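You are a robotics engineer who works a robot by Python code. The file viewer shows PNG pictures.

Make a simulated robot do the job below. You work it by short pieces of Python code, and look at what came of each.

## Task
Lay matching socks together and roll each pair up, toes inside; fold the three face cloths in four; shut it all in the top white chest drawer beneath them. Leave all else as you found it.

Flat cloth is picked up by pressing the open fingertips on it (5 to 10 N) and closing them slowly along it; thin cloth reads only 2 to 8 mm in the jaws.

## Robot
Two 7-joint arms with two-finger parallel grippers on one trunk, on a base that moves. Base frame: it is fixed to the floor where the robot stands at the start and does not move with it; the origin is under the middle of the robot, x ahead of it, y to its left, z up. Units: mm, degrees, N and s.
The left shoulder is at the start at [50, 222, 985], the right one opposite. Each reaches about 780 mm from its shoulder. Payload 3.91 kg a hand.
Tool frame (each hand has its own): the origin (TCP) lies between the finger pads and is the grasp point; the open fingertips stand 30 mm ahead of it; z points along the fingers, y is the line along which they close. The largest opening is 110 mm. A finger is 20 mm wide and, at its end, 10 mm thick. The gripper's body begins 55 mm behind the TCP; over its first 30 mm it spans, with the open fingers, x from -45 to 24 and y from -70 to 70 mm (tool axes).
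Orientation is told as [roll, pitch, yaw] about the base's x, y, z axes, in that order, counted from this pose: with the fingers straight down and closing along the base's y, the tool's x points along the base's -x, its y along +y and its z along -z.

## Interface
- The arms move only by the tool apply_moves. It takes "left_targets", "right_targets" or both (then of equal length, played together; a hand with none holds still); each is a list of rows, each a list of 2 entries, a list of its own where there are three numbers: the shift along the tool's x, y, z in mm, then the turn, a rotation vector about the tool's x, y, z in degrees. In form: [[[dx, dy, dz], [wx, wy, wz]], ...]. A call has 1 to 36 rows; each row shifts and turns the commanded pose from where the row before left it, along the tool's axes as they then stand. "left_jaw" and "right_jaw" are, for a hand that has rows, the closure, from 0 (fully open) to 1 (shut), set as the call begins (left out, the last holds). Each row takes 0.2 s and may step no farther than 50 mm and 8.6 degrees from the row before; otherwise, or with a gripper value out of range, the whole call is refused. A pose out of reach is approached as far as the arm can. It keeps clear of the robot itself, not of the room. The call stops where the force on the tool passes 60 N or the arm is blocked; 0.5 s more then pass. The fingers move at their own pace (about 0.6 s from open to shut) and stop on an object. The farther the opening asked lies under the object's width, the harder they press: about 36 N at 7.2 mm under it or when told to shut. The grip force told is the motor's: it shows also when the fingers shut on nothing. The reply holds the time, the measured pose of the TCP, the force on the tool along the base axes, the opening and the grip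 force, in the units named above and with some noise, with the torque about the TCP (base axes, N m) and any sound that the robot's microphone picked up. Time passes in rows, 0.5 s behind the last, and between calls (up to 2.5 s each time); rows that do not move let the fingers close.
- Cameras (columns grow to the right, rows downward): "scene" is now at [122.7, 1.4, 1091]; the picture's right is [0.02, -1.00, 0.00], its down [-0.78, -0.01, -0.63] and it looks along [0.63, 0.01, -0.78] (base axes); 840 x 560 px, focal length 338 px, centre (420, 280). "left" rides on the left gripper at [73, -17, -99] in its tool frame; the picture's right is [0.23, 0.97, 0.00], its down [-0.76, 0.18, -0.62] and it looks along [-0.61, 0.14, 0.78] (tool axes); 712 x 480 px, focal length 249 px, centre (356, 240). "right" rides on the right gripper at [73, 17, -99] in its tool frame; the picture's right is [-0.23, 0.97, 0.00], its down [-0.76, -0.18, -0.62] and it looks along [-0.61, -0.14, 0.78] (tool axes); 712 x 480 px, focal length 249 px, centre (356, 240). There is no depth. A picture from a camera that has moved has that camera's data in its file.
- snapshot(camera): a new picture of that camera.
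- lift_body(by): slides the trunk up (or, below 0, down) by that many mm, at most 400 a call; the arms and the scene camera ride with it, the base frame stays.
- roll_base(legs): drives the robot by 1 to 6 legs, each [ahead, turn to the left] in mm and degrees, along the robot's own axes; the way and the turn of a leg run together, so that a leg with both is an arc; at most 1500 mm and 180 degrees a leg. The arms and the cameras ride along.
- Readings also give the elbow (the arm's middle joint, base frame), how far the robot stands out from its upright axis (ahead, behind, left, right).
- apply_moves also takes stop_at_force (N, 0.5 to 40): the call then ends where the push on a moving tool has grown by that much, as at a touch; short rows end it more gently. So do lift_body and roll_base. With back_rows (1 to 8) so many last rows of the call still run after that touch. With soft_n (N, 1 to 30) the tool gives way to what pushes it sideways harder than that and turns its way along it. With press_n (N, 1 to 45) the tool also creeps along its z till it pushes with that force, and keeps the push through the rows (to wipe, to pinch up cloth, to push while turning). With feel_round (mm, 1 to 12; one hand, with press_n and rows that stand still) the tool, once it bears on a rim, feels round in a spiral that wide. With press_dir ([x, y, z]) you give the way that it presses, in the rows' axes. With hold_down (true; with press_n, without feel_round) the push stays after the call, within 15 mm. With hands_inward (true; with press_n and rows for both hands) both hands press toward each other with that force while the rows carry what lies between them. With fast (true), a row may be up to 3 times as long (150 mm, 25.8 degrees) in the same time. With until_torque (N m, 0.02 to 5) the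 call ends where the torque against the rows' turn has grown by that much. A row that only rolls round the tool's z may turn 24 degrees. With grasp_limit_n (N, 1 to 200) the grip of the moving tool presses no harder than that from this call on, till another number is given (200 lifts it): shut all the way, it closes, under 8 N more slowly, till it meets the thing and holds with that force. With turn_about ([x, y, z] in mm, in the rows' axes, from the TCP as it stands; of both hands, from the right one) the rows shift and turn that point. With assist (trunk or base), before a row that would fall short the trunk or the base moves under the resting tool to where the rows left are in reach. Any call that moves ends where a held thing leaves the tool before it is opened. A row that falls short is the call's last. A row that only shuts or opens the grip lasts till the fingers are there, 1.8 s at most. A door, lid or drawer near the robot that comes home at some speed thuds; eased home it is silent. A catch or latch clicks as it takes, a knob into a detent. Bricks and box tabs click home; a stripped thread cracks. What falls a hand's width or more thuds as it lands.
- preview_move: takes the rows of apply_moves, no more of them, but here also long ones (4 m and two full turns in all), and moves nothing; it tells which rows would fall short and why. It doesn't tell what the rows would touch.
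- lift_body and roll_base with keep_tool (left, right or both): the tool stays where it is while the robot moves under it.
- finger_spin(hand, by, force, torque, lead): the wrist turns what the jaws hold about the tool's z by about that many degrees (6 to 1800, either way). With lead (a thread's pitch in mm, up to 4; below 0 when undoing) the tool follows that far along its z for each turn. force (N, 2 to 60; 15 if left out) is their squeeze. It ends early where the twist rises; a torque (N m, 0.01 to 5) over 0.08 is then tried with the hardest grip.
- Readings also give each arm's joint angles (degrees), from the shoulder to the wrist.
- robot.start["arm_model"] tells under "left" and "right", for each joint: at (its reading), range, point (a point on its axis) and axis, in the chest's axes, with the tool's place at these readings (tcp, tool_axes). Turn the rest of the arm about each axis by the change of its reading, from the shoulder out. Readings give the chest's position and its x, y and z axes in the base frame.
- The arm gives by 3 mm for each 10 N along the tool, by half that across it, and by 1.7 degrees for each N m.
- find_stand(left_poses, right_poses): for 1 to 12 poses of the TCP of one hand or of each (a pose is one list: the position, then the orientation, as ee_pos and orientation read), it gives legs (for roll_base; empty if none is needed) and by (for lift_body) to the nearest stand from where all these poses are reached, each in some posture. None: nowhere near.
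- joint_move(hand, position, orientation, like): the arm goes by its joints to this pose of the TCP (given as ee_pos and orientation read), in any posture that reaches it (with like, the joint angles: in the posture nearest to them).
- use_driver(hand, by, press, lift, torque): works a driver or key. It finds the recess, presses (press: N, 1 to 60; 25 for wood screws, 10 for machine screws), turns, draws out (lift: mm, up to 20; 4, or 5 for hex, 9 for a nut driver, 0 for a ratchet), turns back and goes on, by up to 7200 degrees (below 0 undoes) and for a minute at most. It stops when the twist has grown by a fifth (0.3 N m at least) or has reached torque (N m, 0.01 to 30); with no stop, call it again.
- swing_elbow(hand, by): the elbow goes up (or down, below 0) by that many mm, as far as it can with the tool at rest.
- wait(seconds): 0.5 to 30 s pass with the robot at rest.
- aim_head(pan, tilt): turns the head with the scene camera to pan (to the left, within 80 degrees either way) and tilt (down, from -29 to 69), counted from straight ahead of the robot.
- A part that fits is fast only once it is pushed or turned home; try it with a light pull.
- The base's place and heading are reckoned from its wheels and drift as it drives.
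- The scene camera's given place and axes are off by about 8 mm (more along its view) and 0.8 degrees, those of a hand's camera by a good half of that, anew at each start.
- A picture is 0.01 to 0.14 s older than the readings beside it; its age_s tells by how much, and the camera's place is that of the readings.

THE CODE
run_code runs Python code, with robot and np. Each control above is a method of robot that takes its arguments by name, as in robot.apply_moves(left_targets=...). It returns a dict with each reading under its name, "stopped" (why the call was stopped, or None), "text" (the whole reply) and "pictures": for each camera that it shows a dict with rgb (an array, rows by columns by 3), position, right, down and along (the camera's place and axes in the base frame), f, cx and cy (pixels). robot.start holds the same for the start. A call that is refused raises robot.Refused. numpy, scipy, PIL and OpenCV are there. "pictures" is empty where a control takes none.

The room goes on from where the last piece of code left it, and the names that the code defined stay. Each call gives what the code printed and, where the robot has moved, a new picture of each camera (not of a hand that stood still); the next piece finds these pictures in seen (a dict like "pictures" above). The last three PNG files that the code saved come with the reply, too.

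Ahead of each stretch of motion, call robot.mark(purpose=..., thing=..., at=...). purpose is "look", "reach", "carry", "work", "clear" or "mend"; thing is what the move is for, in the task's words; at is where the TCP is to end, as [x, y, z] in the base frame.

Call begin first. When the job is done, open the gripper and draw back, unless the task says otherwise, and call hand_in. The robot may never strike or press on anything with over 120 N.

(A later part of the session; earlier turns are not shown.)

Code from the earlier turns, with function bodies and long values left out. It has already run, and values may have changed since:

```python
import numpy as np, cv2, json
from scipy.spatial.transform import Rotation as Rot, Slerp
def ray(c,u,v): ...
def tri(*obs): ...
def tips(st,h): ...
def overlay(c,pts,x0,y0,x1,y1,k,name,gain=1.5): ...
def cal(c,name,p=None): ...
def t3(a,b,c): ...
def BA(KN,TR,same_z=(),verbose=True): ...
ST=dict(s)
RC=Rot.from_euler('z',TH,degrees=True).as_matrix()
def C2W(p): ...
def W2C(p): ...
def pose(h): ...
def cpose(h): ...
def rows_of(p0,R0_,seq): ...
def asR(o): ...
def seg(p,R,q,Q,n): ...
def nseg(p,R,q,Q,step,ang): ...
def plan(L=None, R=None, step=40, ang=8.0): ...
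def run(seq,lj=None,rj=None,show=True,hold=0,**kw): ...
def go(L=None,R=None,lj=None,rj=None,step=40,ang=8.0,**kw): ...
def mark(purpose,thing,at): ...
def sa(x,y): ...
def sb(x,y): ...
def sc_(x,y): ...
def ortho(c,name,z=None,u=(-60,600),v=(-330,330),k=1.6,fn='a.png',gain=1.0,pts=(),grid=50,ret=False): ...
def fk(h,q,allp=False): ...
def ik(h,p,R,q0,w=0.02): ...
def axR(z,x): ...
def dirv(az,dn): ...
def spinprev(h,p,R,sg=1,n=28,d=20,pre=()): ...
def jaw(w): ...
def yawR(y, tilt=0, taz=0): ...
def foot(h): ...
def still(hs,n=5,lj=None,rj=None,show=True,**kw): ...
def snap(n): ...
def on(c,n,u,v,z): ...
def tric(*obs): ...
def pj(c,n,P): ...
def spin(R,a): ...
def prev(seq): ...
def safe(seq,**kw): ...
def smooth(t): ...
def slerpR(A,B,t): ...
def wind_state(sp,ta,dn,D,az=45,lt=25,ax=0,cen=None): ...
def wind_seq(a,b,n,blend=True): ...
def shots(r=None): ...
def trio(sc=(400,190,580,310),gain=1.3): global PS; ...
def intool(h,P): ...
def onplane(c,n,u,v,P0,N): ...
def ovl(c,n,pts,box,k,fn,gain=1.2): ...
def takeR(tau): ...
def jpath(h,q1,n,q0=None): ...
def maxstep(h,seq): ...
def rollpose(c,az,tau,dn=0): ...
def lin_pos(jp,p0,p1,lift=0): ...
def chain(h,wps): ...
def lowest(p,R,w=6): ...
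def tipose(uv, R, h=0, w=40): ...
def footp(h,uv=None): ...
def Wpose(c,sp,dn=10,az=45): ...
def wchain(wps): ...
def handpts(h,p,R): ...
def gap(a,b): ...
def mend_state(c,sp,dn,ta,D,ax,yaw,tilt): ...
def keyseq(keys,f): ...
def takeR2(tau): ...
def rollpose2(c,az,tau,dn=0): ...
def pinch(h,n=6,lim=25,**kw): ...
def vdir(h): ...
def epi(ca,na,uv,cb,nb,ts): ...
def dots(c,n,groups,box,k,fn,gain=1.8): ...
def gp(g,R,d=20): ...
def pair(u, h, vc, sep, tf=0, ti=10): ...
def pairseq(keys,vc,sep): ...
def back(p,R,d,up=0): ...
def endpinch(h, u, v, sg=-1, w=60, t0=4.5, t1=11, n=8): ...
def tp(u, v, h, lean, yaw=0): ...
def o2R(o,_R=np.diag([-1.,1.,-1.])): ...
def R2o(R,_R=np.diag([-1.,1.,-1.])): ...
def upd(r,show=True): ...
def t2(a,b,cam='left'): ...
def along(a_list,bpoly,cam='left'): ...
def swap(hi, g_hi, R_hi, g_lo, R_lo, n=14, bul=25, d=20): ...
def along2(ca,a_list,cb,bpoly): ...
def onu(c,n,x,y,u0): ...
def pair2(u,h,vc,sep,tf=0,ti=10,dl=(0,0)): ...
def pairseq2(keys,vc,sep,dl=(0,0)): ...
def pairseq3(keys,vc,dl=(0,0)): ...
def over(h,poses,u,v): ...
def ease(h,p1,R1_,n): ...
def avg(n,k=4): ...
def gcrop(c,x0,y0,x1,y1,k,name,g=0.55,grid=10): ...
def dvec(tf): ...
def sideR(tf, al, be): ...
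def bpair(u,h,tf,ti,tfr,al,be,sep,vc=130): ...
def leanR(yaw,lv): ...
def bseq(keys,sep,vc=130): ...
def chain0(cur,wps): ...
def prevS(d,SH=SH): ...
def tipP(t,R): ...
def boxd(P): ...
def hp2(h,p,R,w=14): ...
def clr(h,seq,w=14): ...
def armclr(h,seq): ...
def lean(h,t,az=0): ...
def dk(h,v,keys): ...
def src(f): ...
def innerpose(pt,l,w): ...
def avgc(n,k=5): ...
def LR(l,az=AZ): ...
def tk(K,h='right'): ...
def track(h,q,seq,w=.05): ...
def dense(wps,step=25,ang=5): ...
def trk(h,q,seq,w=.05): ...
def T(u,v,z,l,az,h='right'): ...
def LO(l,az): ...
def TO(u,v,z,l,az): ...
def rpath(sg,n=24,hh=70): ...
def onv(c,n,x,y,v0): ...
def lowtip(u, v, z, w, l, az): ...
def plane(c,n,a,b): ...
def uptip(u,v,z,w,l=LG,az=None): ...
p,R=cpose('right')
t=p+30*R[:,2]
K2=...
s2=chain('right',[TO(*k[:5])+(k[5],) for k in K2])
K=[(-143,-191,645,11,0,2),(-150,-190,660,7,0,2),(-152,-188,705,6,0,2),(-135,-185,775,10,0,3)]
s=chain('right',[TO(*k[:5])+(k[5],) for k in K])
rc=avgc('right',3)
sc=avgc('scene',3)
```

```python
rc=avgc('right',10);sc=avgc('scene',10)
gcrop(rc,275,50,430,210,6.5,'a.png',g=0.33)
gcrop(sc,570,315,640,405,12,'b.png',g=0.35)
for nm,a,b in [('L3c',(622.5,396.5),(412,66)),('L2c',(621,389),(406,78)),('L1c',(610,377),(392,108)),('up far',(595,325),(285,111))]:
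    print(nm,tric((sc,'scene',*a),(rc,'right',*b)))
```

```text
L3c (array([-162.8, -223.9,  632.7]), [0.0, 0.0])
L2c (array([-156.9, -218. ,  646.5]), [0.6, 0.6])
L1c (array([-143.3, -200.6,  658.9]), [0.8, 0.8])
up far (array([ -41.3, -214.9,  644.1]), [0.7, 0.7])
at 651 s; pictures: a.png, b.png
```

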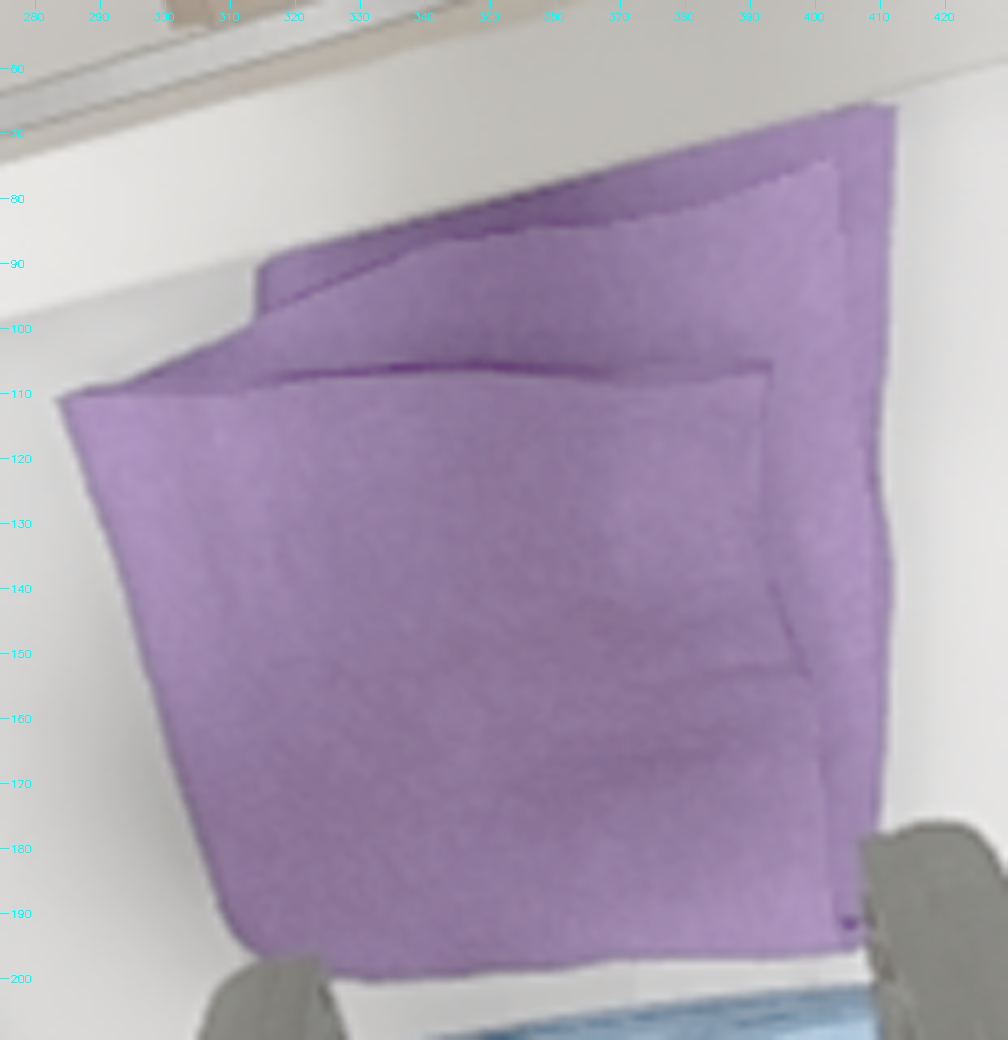

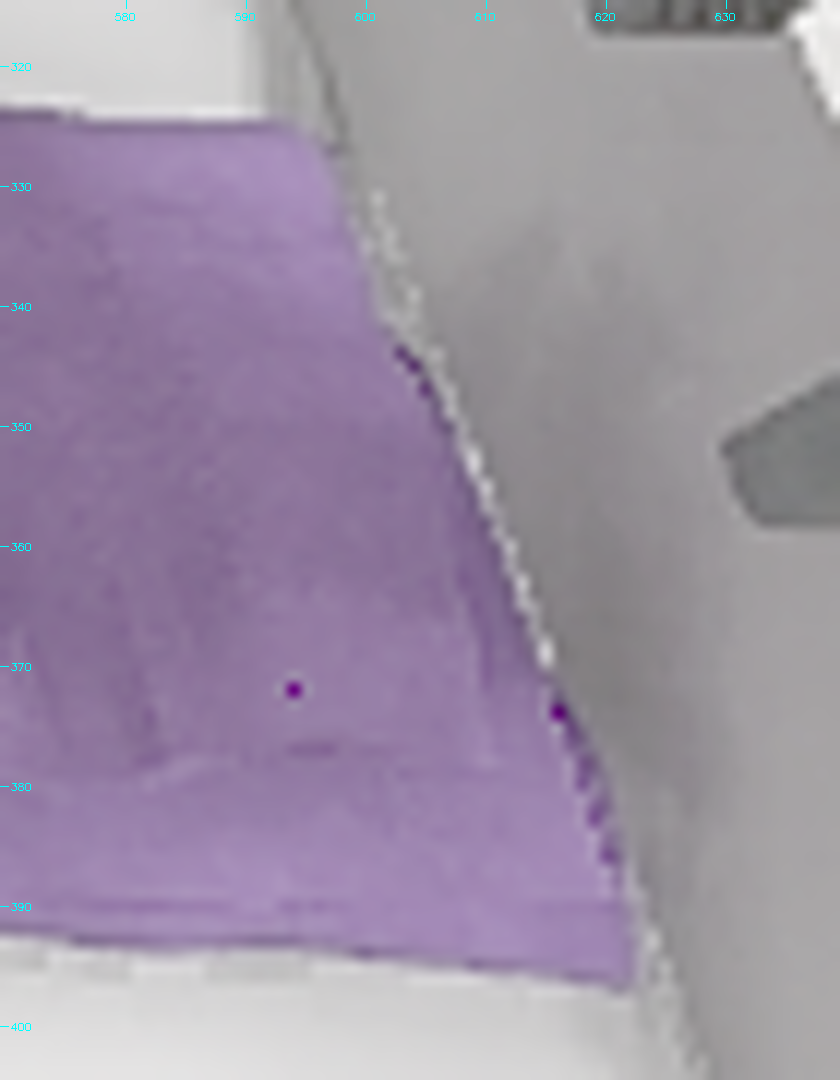

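```python
lc=avgc('left',6)
ortho(lc,'left',z=805,u=(140,310),v=(40,290),k=4,fn='a.png',gain=1.0,grid=20)
ortho(sc,'scene',z=805,u=(140,310),v=(40,290),k=4,fn='b.png',gain=1.2,grid=20)
gcrop(sc,310,135,440,200,8,'c.png',g=0.7)
```

```text
at 651 s; pictures: a.png, b.png, c.png
```

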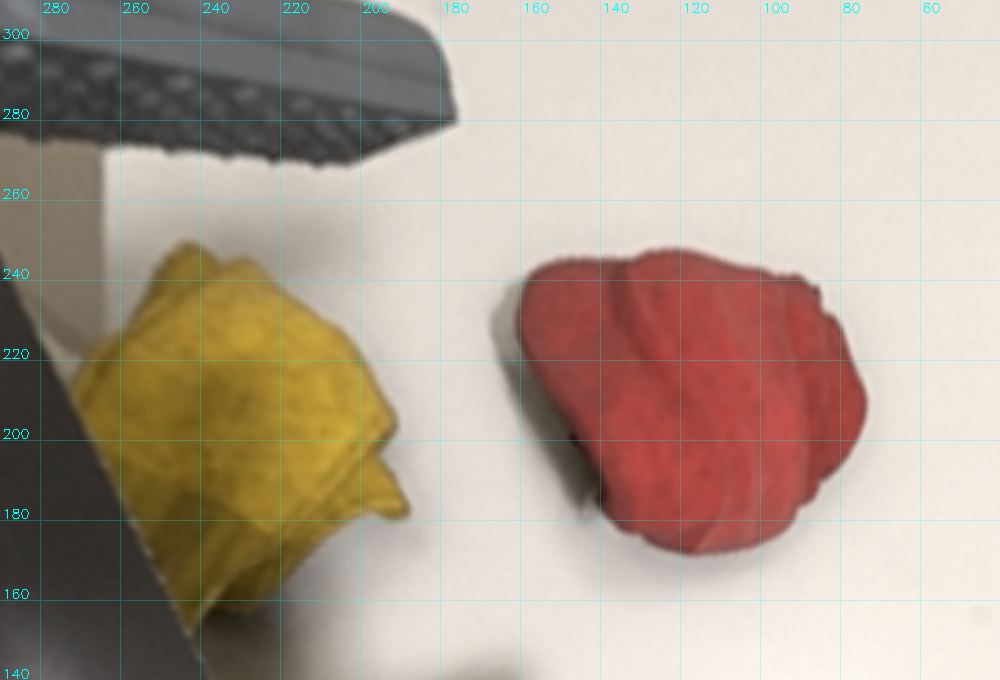

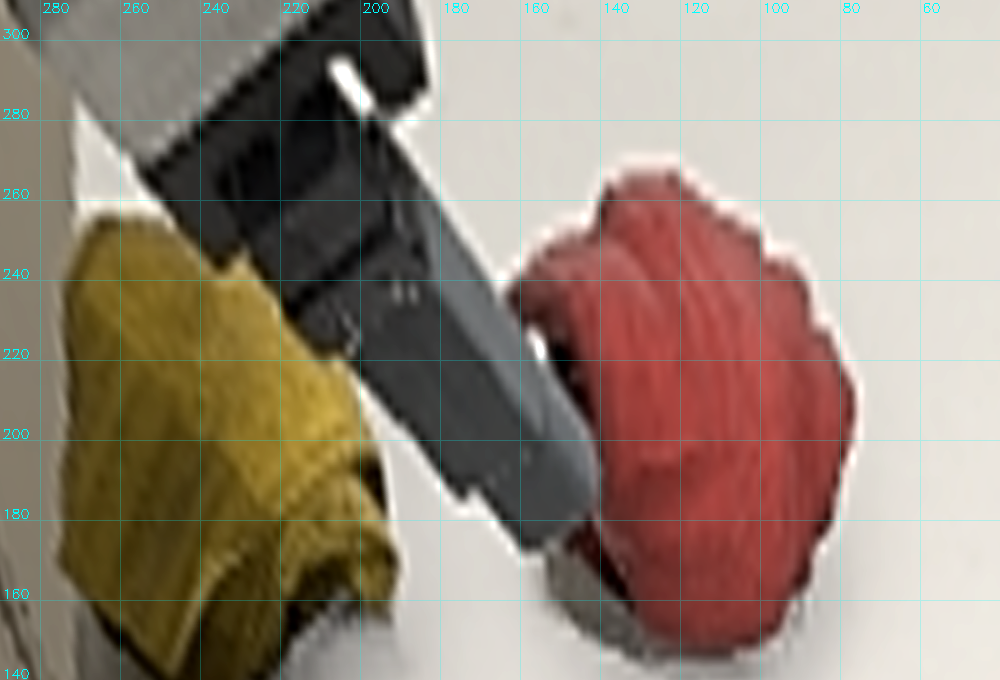

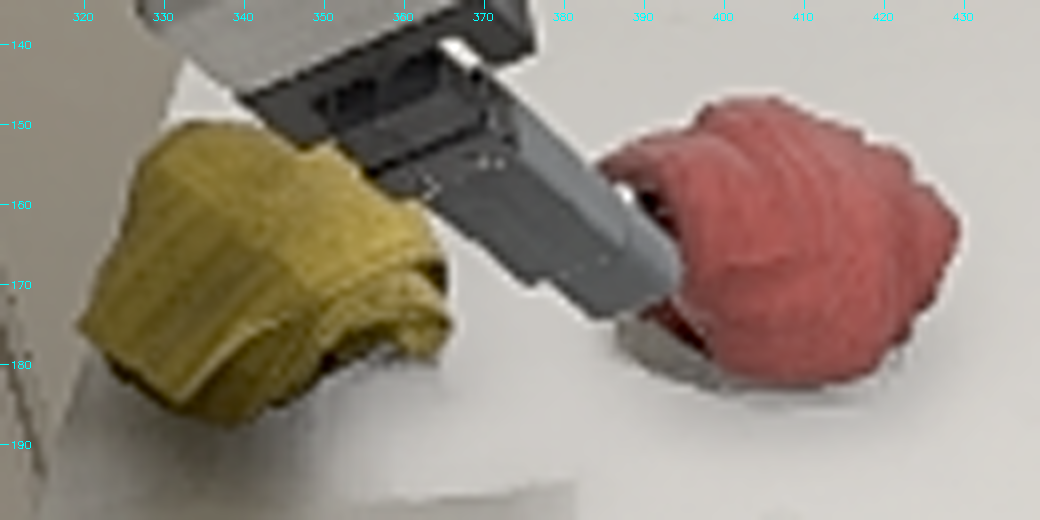

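```python
def RZY(az,l,yaz):
    z=dirv(az,90-l);y=np.array([np.cos(np.radians(yaz)),np.sin(np.radians(yaz)),0.]);y[2]=-(y[:2]@z[:2])/z[2];y/=np.linalg.norm(y)
    return np.stack([np.cross(y,z),y,z],1)
def low(p,R,w): return min((p+R@np.array([x,y,30]))[2] for x in(-10,10) for y in(-w/2-10,w/2+10))
for az,l,yaz in [(-58,42,206),(-55,40,206),(-52,40,208),(-50,38,210)]:
    R=RZY(az,l,yaz);p=tipP((215,108,795),R)
    print(az,l,R.round(2).tolist(),round(low(p,R,92),1),robot.preview_move(left_targets=rows_of(*cpose('left'),[(p-70*R[:,2],R),(p,R)]))['text'][:200])
    for t in [(-38,85,634),(-48,85,634)]: print('   ',t,clr('left',[(tipP(t,R),R)],80))
```

```text
-58 42 [[0.27, -0.89, 0.35], [-0.7, -0.44, -0.57], [0.66, -0.09, -0.74]] 783.1 every row is in reach
    (-38, 85, 634) {'panel': 97, 'fwall': 84, 'lwall': 1, 'rwall': 290, 'slab': 9, 'handle': 141}
    (-48, 85, 634) {'panel': 87, 'fwall': 74, 'lwall': 1, 'rwall': 290, 'slab': 19, 'handle': 132}
-55 40 [[0.26, -0.89, 0.37], [-0.73, -0.43, -0.53], [0.63, -0.13, -0.77]] 781.4 every row is in reach
    (-38, 85, 634) {'panel': 96, 'fwall': 83, 'lwall': 5, 'rwall': 289, 'slab': 10, 'handle': 138}
    (-48, 85, 634) {'panel': 86, 'fwall': 73, 'lwall': 5, 'rwall': 289, 'slab': 18, 'handle': 129}
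-52 40 [[0.28, -0.87, 0.4], [-0.73, -0.46, -0.51], [0.63, -0.14, -0.77]] 780.7 every row is in reach
    (-38, 85, 634) {'panel': 92, 'fwall': 79, 'lwall': 6, 'rwall': 288, 'slab': 13, 'handle': 134}
    (-48, 85, 634) {'panel': 82, 'fwall': 69, 'lwall': 6, 'rwall': 288, 'slab': 22, 'handle': 125}
-50 38 [[0.33, -0.86, 0.4], [-0.73, -0.5, -0.47], [0.6, -0.13, -0.79]] 781.5 every row is in reach
    (-38, 85, 634) {'panel': 91, 'fwall': 78, 'lwall': 9, 'rwall': 286, 'slab': 10, 'handle': 130}
    (-48, 85, 634) {'panel': 81, 'fwall': 68, 'lwall': 9, 'rwall': 286, 'slab': 19, 'handle': 122}
at 651 s; pictures: scene
```

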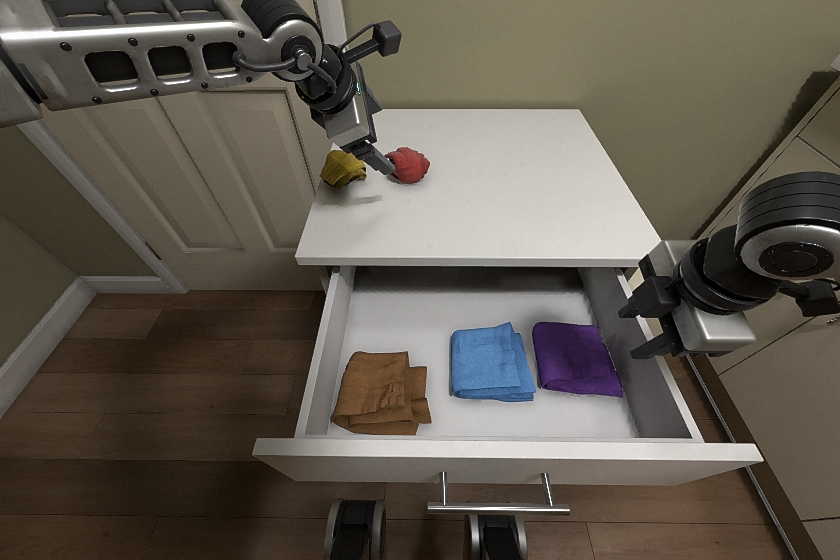

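```python
RG=RZY(-58,42,206)
g=tipP((217,109,796),RG)
s=chain('left',[(tipP((200,130,856),RG),RG,5),(tipP((212,115,818),RG),RG,3)])
mark('reach','red sock roll',g)
print(maxstep('left',s),low(g,RG,100))
r=safe({'left':s},lj=jaw(100),grasp_limit_n=200)
lc=avgc('left',3)
gcrop(lc,220,90,500,320,3.8,'a.png',g=0.7)
```

```text
(np.float64(14.193112570695913), np.float64(5.7895697941588535)) 783.752404587241
t 652.6 stopped None
  left c [201.8 132.1 840.5] o [ -7.   41.6 111.7] F [2.3, -1.2, 0.2] open 100.1 gf 0.2 q [82, 9, -84, 30, -68, 53, -55]
  right c [-139.9 -183.9  803.3] o [-9.6  0.1 90.1] F [1.0, 0.1, 0.7] open 44.2 gf 0.0 q [79, 72, -92, 132, 71, -78, -29]
at 653 s; pictures: scene, left, a.png
```

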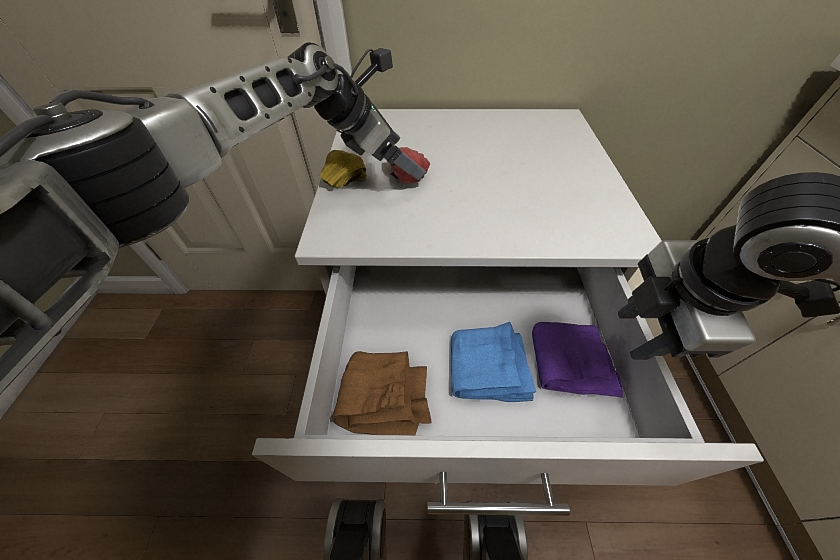

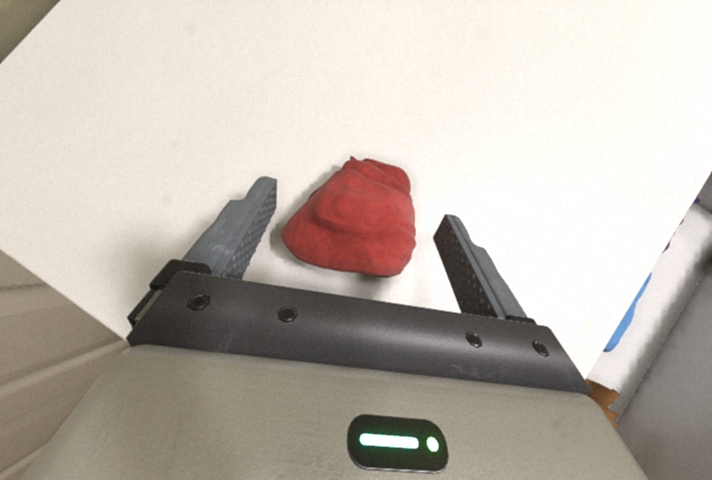

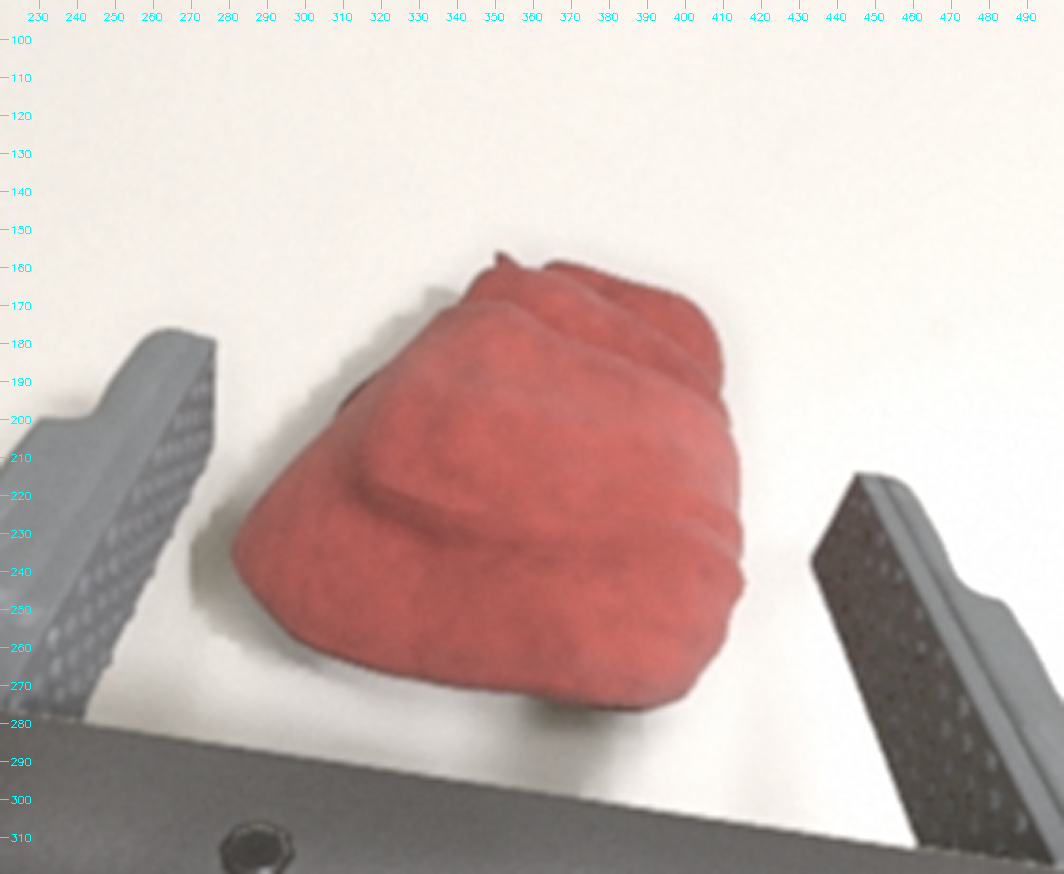

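```python
g=tipP((215,112,795.5),RG)
r=safe({'left':chain('left',[(g,RG,3)])},show=False)
r=run({'left':chain('left',[(g-np.array([0,0,2.]),RG,3)])},lj=jaw(30),hold=7,grasp_limit_n=12)
lc=avgc('left',2)
gcrop(lc,220,90,500,320,3.8,'a.png',g=0.7)
```

```text
t 656.0 stopped None
  left c [204.7 129.  816.1] o [ -7.2  41.3 111.4] F [1.8, -2.4, -0.8] open 64.8 gf 0.0 q [80, 4, -83, 22, -67, 53, -61]
  right c [-139.9 -183.8  803.4] o [-9.6  0.1 90.1] F [1.0, 0.3, 0.7] open 44.2 gf 0.0 q [79, 72, -92, 132, 71, -78, -29]
at 656 s; pictures: scene, left, a.png
```

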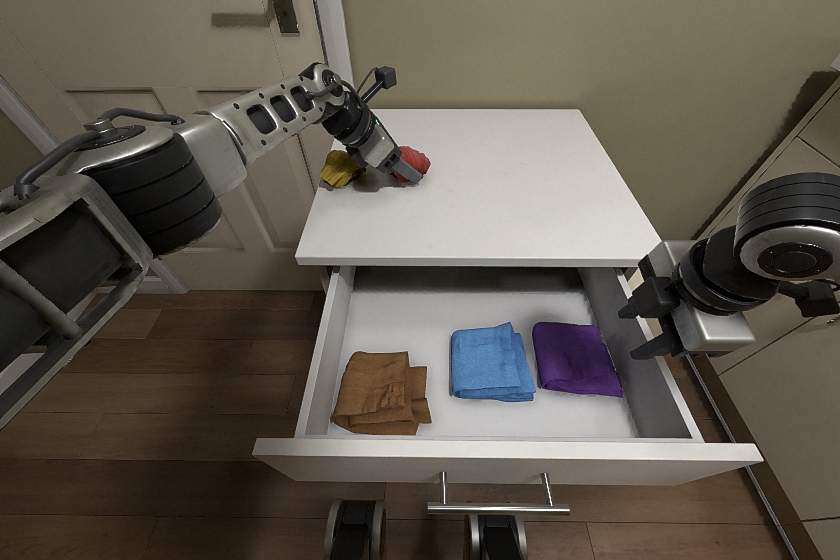

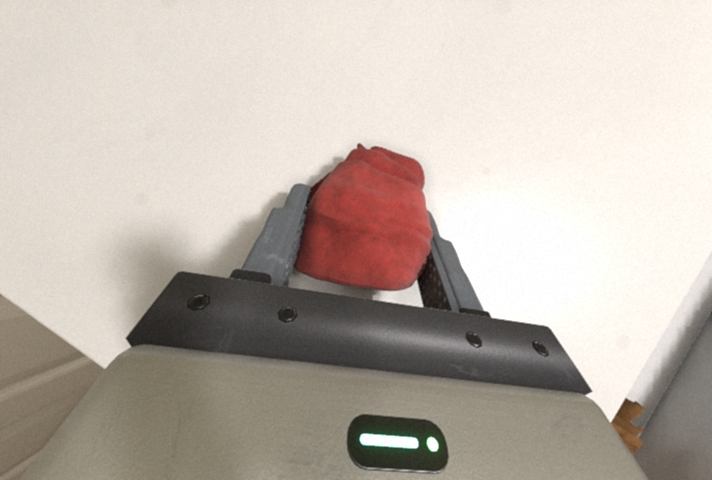

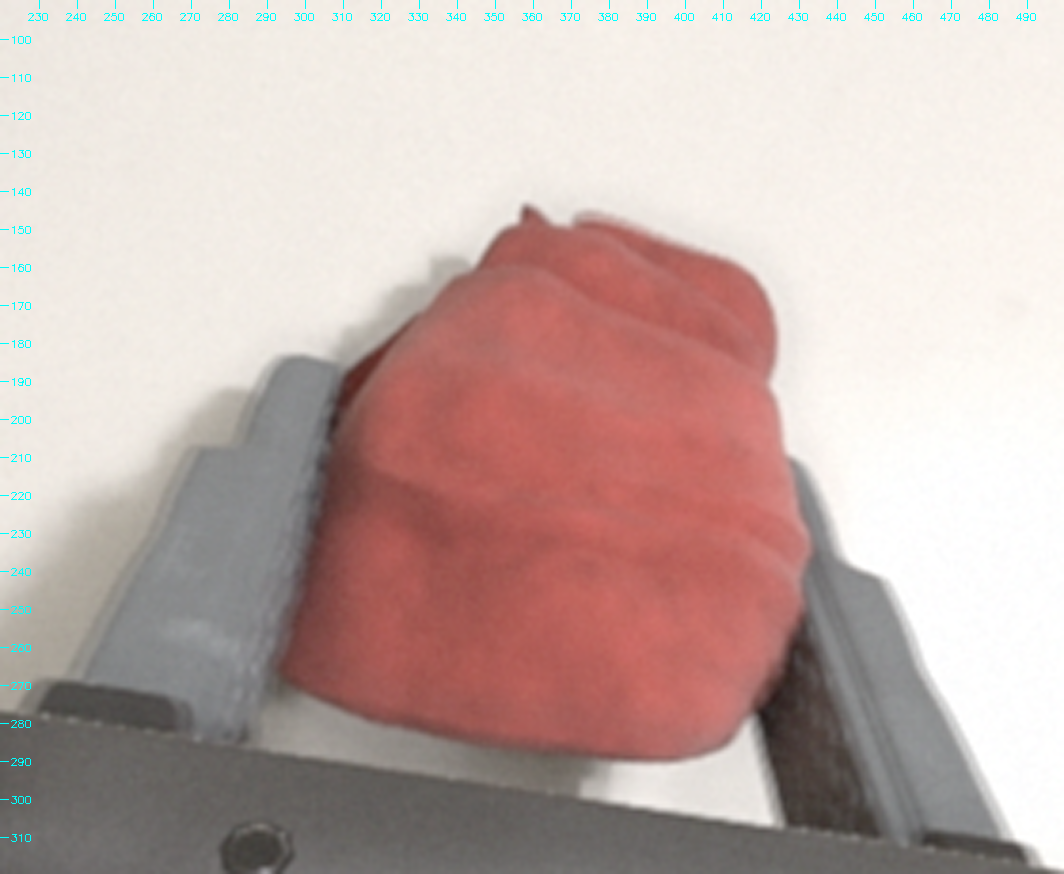

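```python
r=still(['left'],5,lj=jaw(30))
print(ST['left_opening'],ST['left_gripper_force'])
p,R=cpose('left')
mark('carry','red sock roll',tipP((-42,90,634),RG))
r=safe({'left':chain('left',[(p+np.array([-4,0,22.]),RG,2),(p+np.array([-30,0,65.]),RG,3)])})
lc=avgc('left',2);sc=avgc('scene',4)
gcrop(lc,220,90,500,320,3.8,'a.png',g=0.7)
gcrop(sc,350,100,460,200,9,'b.png',g=0.6)
```

```text
t 659.8 stopped None
  left c [204.7 129.  816.8] o [ -7.2  41.3 111.4] F [1.9, -2.4, -0.5] open 30.0 gf 1.3 q [80, 5, -83, 22, -67, 53, -61]
  right c [-139.9 -183.8  803.4] o [-9.6  0.1 90.1] F [1.1, 0.4, 0.7] open 44.2 gf 0.0 q [79, 72, -92, 132, 71, -78, -29]
30.0 1.3
t 661.3 stopped None
  left c [174.1 129.4 880.2] o [ -7.9  41.4 110.6] F [2.5, -1.1, -1.5] open 30.0 gf 0.6 q [86, 19, -88, 52, -73, 51, -41]
  right c [-139.9 -183.9  803.3] o [-9.6  0.1 90.1] F [1.1, 0.3, 0.6] open 44.2 gf 0.0 q [79, 72, -92, 132, 71, -78, -29]
at 662 s; pictures: scene, left, a.png, b.png
```

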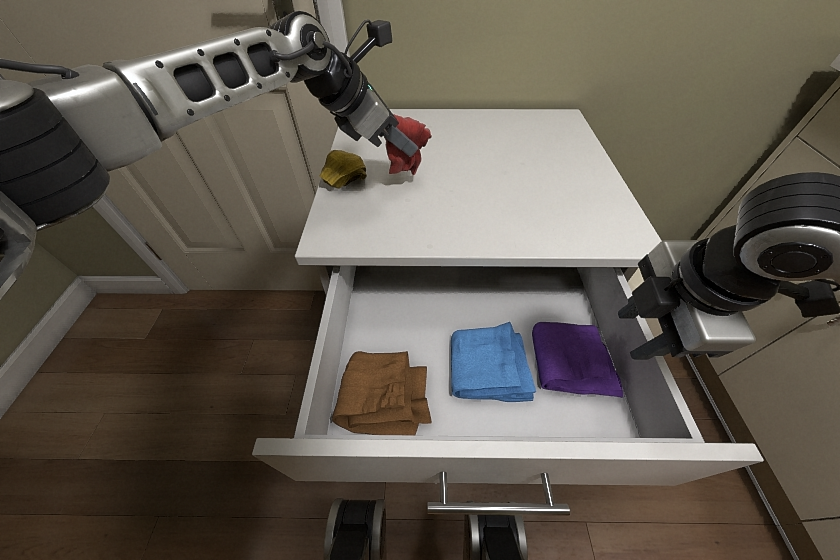

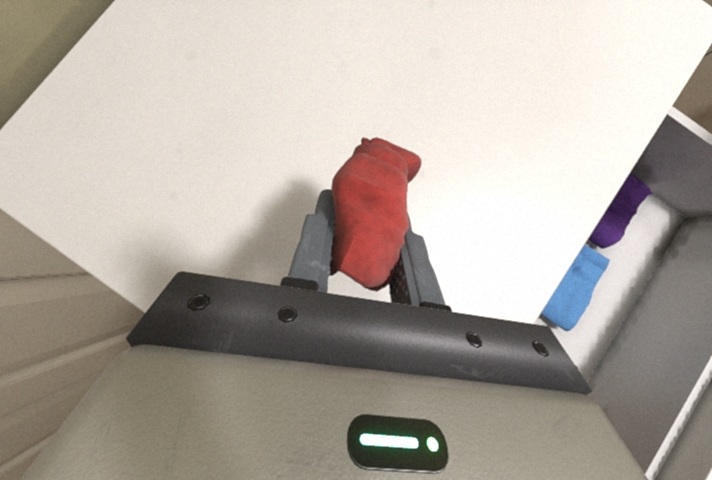

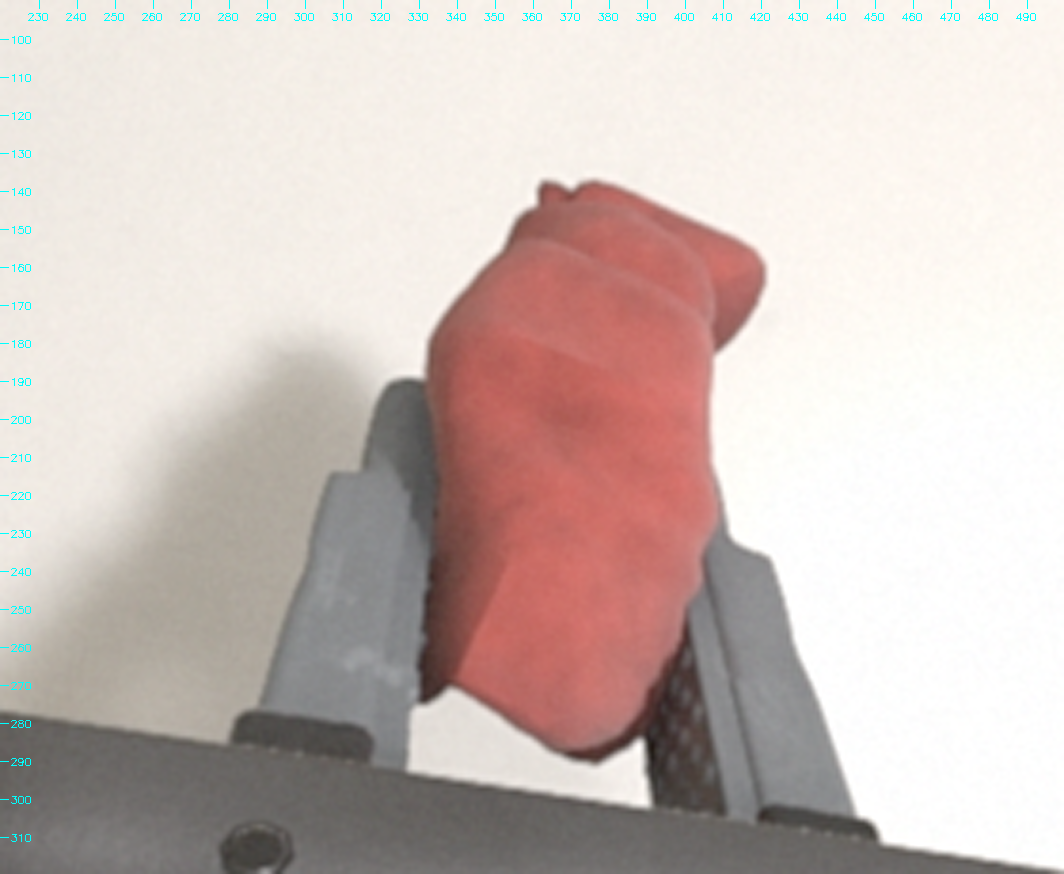

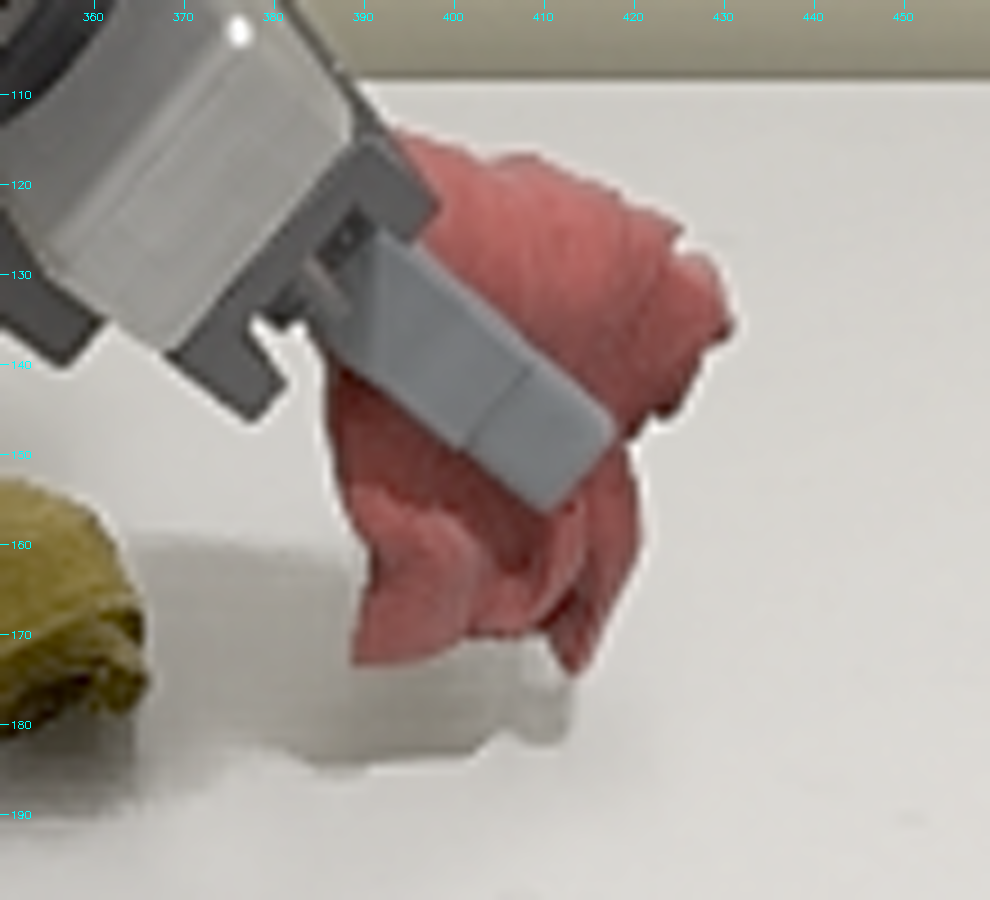

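```python
sc_a=sc;pa=cpose('left')
s=chain('left',[(tipP((120,110,872),RG),RG,3),(tipP((-20,100,868),RG),RG,6),(tipP((-62,92,835),RG),RG,3),(tipP((-66,88,770),RG),RG,3)])
print(clr('left',s,30),armclr('left',s),maxstep('left',s))
r=safe({'left':s},lj=jaw(26))
rc=avgc('right',4);sc=avgc('scene',4)
gcrop(rc,270,190,470,310,5,'a.png',g=0.5)
gcrop(sc,350,220,490,350,7,'b.png',g=0.55)
```

```text
{'panel': 97, 'fwall': 108, 'lwall': 89, 'rwall': 308, 'slab': 34, 'handle': 168} (206, array([  79.,   42., -102.,  121., -131.,   41.,   29.]), array([-204.,  487., 1000.])) (np.float64(23.402279091290815), np.float64(0.1879638110889806))
t 668.1 stopped None
  left c [-77.2 103.9 794.4] o [ -6.9  41.5 111.3] F [1.8, -0.8, 0.3] open 25.2 gf 2.5 q [84, 41, -107, 120, -131, 38, 32]
  right c [-140.2 -184.2  803.9] o [-9.6  0.1 90.1] F [-0.2, 0.1, 1.3] open 44.2 gf 0.0 q [82, 72, -95, 132, 71, -78, -29]
at 669 s; pictures: scene, left, a.png, b.png
```

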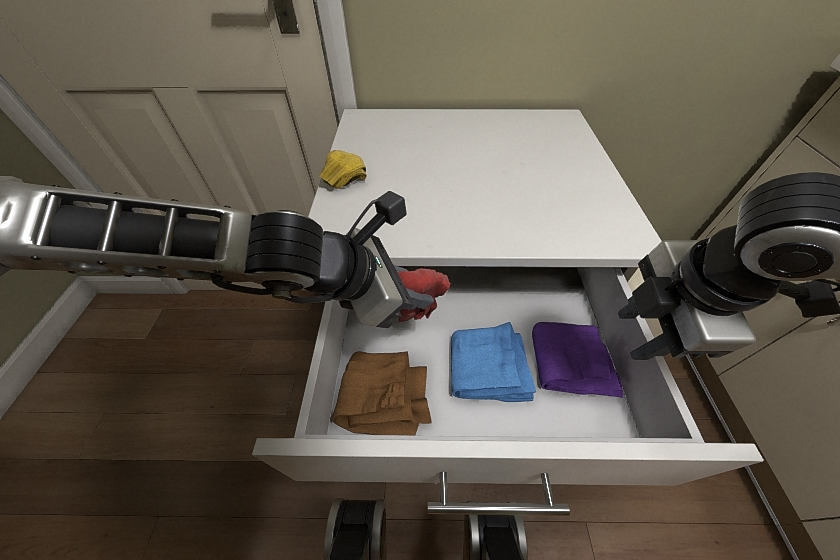

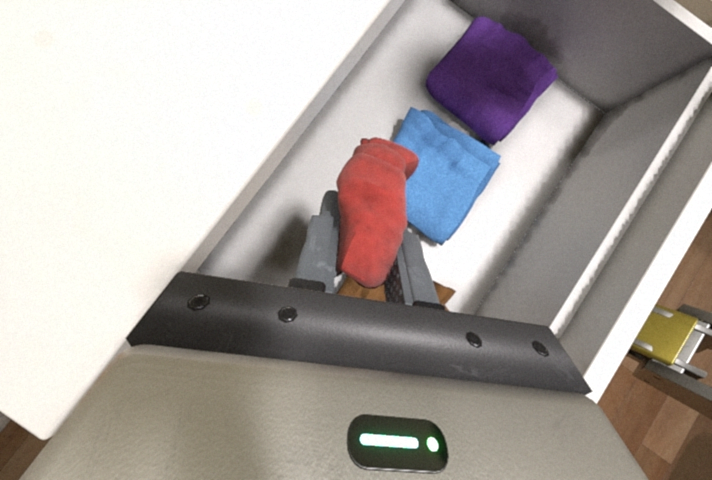

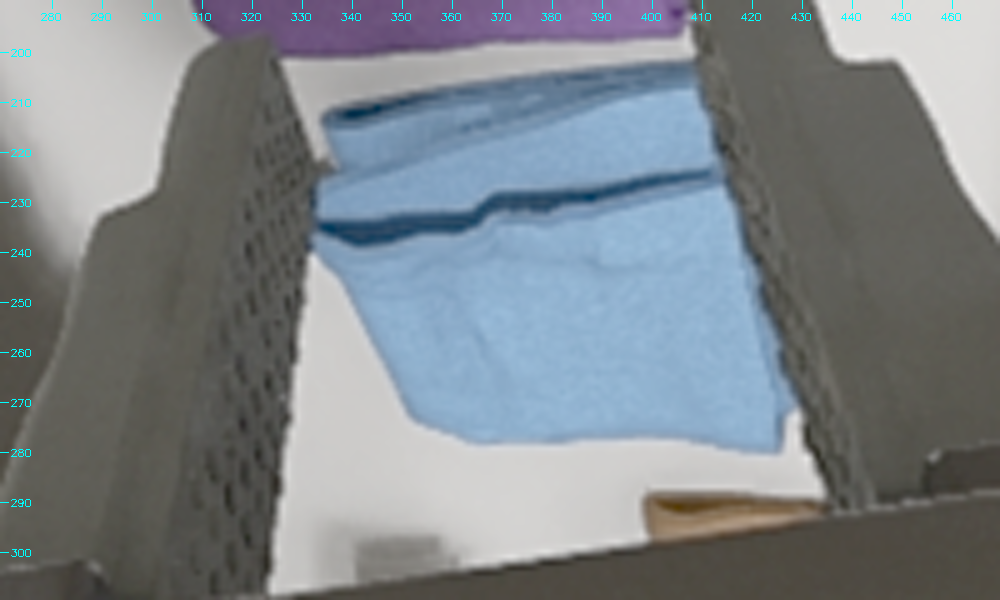

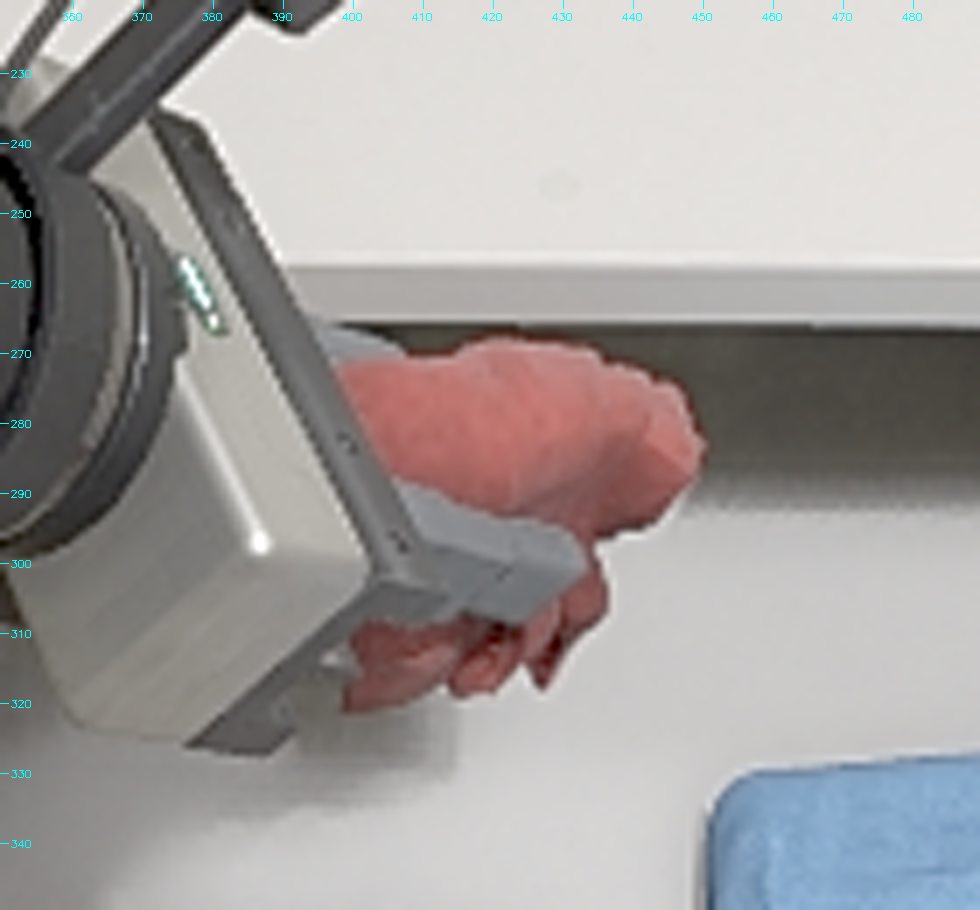

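```python
pb=cpose('left')
def rayC(c,n,x,y):
    o,d=ray(cal(c,n),x,y);return W2C(o),RC.T@d
def rel(obs):
    A=np.zeros((3,3));b=np.zeros(3);L=[]
    for (c,n,x,y,(p,R)) in obs:
        o,d=rayC(c,n,x,y);o=R.T@(o-p);d=R.T@d;d/=np.linalg.norm(d);M=np.eye(3)-np.outer(d,d);A+=M;b+=M@o;L.append((o,M))
    X=np.linalg.solve(A,b);return X,[round(np.linalg.norm(M@(X-o)),1) for o,M in L]
for nm,a,b in [('A',(389,173),(398.5,321)),('B',(413.5,174.5),(427,318)),('near tip',(418,147),(433.5,300)),('right end',(431,135),(450,284)),('mid',(405,170),(417,318.5)),('bulge',(421,160),(436.5,305))]:
    X,e=rel([(sc_a,'scene',*a,pa),(sc,'scene',*b,pb)]);print(nm,'tool',X.round(),'rel tips (u,v,z)',(pb[1]@(X-np.array([0,0,30]))).round(),e)
```

```text
A tool [-60.   7.  34.] rel tips (u,v,z) [-21.  37. -43.] [np.float64(0.3), np.float64(0.3)]
B tool [-35.  15.  72.] rel tips (u,v,z) [ -8.  -6. -55.] [np.float64(0.3), np.float64(0.3)]
near tip tool [ 8. 20. 31.] rel tips (u,v,z) [-16. -15.   3.] [np.float64(0.4), np.float64(0.4)]
right end tool [36. 11. 43.] rel tips (u,v,z) [  5. -37.  13.] [np.float64(0.5), np.float64(0.5)]
mid tool [-37.  18.  46.] rel tips (u,v,z) [-20.   9. -38.] [np.float64(0.6), np.float64(0.6)]
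bulge tool [-6. 12. 63.] rel tips (u,v,z) [ -1. -20. -30.] [np.float64(0.1), np.float64(0.1)]
at 669 s; pictures: none, as the robot has not moved
```

```python
def yawz(R,a): return Rot.from_euler('z',a,degrees=True).as_matrix()@R
RP=yawz(RG,62)
print(RP.round(2))
wp=[(tipP((-58,112,742),yawz(RG,31)),yawz(RG,31),4),(tipP((-46,138,705),RP),RP,4),(tipP((-42,136,676),RP),RP,2),(tipP((-39,116,655),RP),RP,3),(tipP((-37,96,640),RP),RP,3),(tipP((-37,88,635),RP),RP,2)]
s=chain('left',wp)
for a in s: print(a[0].round(),clr('left',[a],26))
print(armclr('left',s),maxstep('left',s),prev({'left':s}))
```

```text
[[ 0.7 -0.   0.7]
 [-0.1 -1.   0.1]
 [ 0.7 -0.1 -0.7]]
[-77. 108. 787.] {'panel': 91, 'fwall': 101, 'lwall': 82, 'rwall': 310, 'slab': 35, 'handle': 159}
[-77. 113. 779.] {'panel': 85, 'fwall': 95, 'lwall': 73, 'rwall': 313, 'slab': 34, 'handle': 150}
[-76. 117. 772.] {'panel': 79, 'fwall': 91, 'lwall': 65, 'rwall': 317, 'slab': 33, 'handle': 143}
[-76. 121. 764.] {'panel': 75, 'fwall': 88, 'lwall': 57, 'rwall': 315, 'slab': 34, 'handle': 139}
[-73. 125. 755.] {'panel': 72, 'fwall': 86, 'lwall': 48, 'rwall': 309, 'slab': 35, 'handle': 137}
[-71. 129. 746.] {'panel': 73, 'fwall': 85, 'lwall': 40, 'rwall': 305, 'slab': 40, 'handle': 136}
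[-68. 133. 737.] {'panel': 77, 'fwall': 86, 'lwall': 33, 'rwall': 302, 'slab': 46, 'handle': 136}
[-66. 137. 727.] {'panel': 76, 'fwall': 88, 'lwall': 28, 'rwall': 300, 'slab': 52, 'handle': 138}
[-64. 136. 713.] {'panel': 68, 'fwall': 82, 'lwall': 22, 'rwall': 297, 'slab': 61, 'handle': 131}
[-62. 135. 698.] {'panel': 60, 'fwall': 75, 'lwall': 22, 'rwall': 295, 'slab': 53, 'handle': 124}
[-61. 128. 691.] {'panel': 56, 'fwall': 71, 'lwall': 29, 'rwall': 288, 'slab': 48, 'handle': 121}
[-60. 121. 684.] {'panel': 52, 'fwall': 67, 'lwall': 35, 'rwall': 280, 'slab': 43, 'handle': 119}
[-59. 115. 677.] {'panel': 48, 'fwall': 63, 'lwall': 42, 'rwall': 273, 'slab': 38, 'handle': 115}
[-58. 108. 672.] {'panel': 45, 'fwall': 61, 'lwall': 49, 'rwall': 266, 'slab': 35, 'handle': 111}
[-58. 101. 667.] {'panel': 43, 'fwall': 57, 'lwall': 55, 'rwall': 259, 'slab': 33, 'handle': 108}
[-57.  95. 662.] {'panel': 40, 'fwall': 55, 'lwall': 62, 'rwall': 253, 'slab': 31, 'handle': 105}
[-57.  91. 660.] {'panel': 38, 'fwall': 53, 'lwall': 66, 'rwall': 248, 'slab': 30, 'handle': 104}
[-57.  87. 657.] {'panel': 36, 'fwall': 52, 'lwall': 70, 'rwall': 244, 'slab': 30, 'handle': 102}
(86, array([  62.,   12., -109.,   96., -164.,   81.,  102.]), array([-177.,  346.,  905.])) (np.float64(14.671400751121212), np.float64(7.778797479827234)) True
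at 672 s; pictures: scene
```

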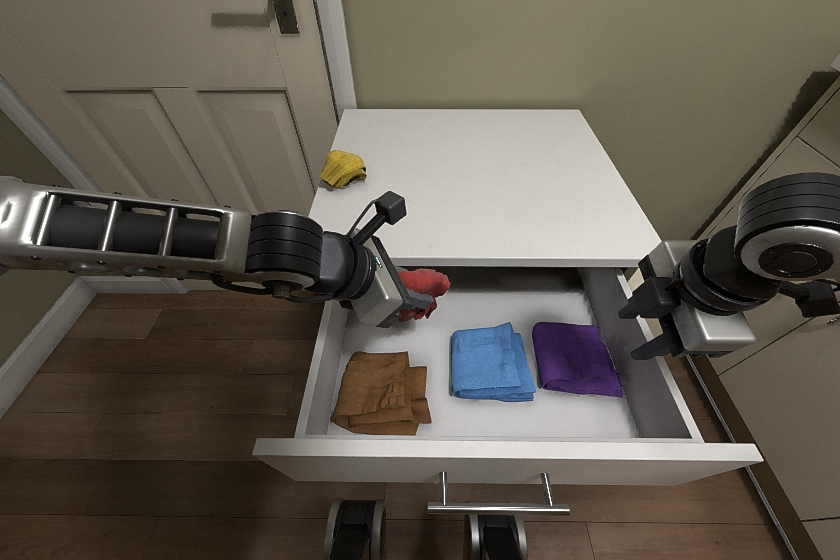

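```python
wp=[(tipP((-60,112,742),yawz(RG,31)),yawz(RG,31),4),(tipP((-48,138,702),RP),RP,4),(tipP((-36,138,677),RP),RP,2),(tipP((-32,118,656),RP),RP,3),(tipP((-30,98,641),RP),RP,3),(tipP((-30,89,636),RP),RP,2)]
s=chain('left',wp);print(clr('left',s,26))
r=safe({'left':s})
lc=avgc('left',2);sc=avgc('scene',3)
gcrop(lc,220,90,500,320,3.8,'a.png',g=0.7)
```

```text
{'panel': 42, 'fwall': 57, 'lwall': 20, 'rwall': 245, 'slab': 23, 'handle': 108}
t 678.1 stopped None
  left c [-50.1  87.3 658.7] o [ -7.   41.6 173.5] F [1.4, -0.6, 1.8] open 24.7 gf 1.6 q [64, 12, -111, 96, -162, 80, 103]
  right c [-140.2 -184.1  803.7] o [-9.6  0.1 90.1] F [2.0, 1.4, 1.1] open 44.2 gf 0.1 q [82, 72, -95, 132, 72, -78, -29]
at 679 s; pictures: scene, left, a.png
```

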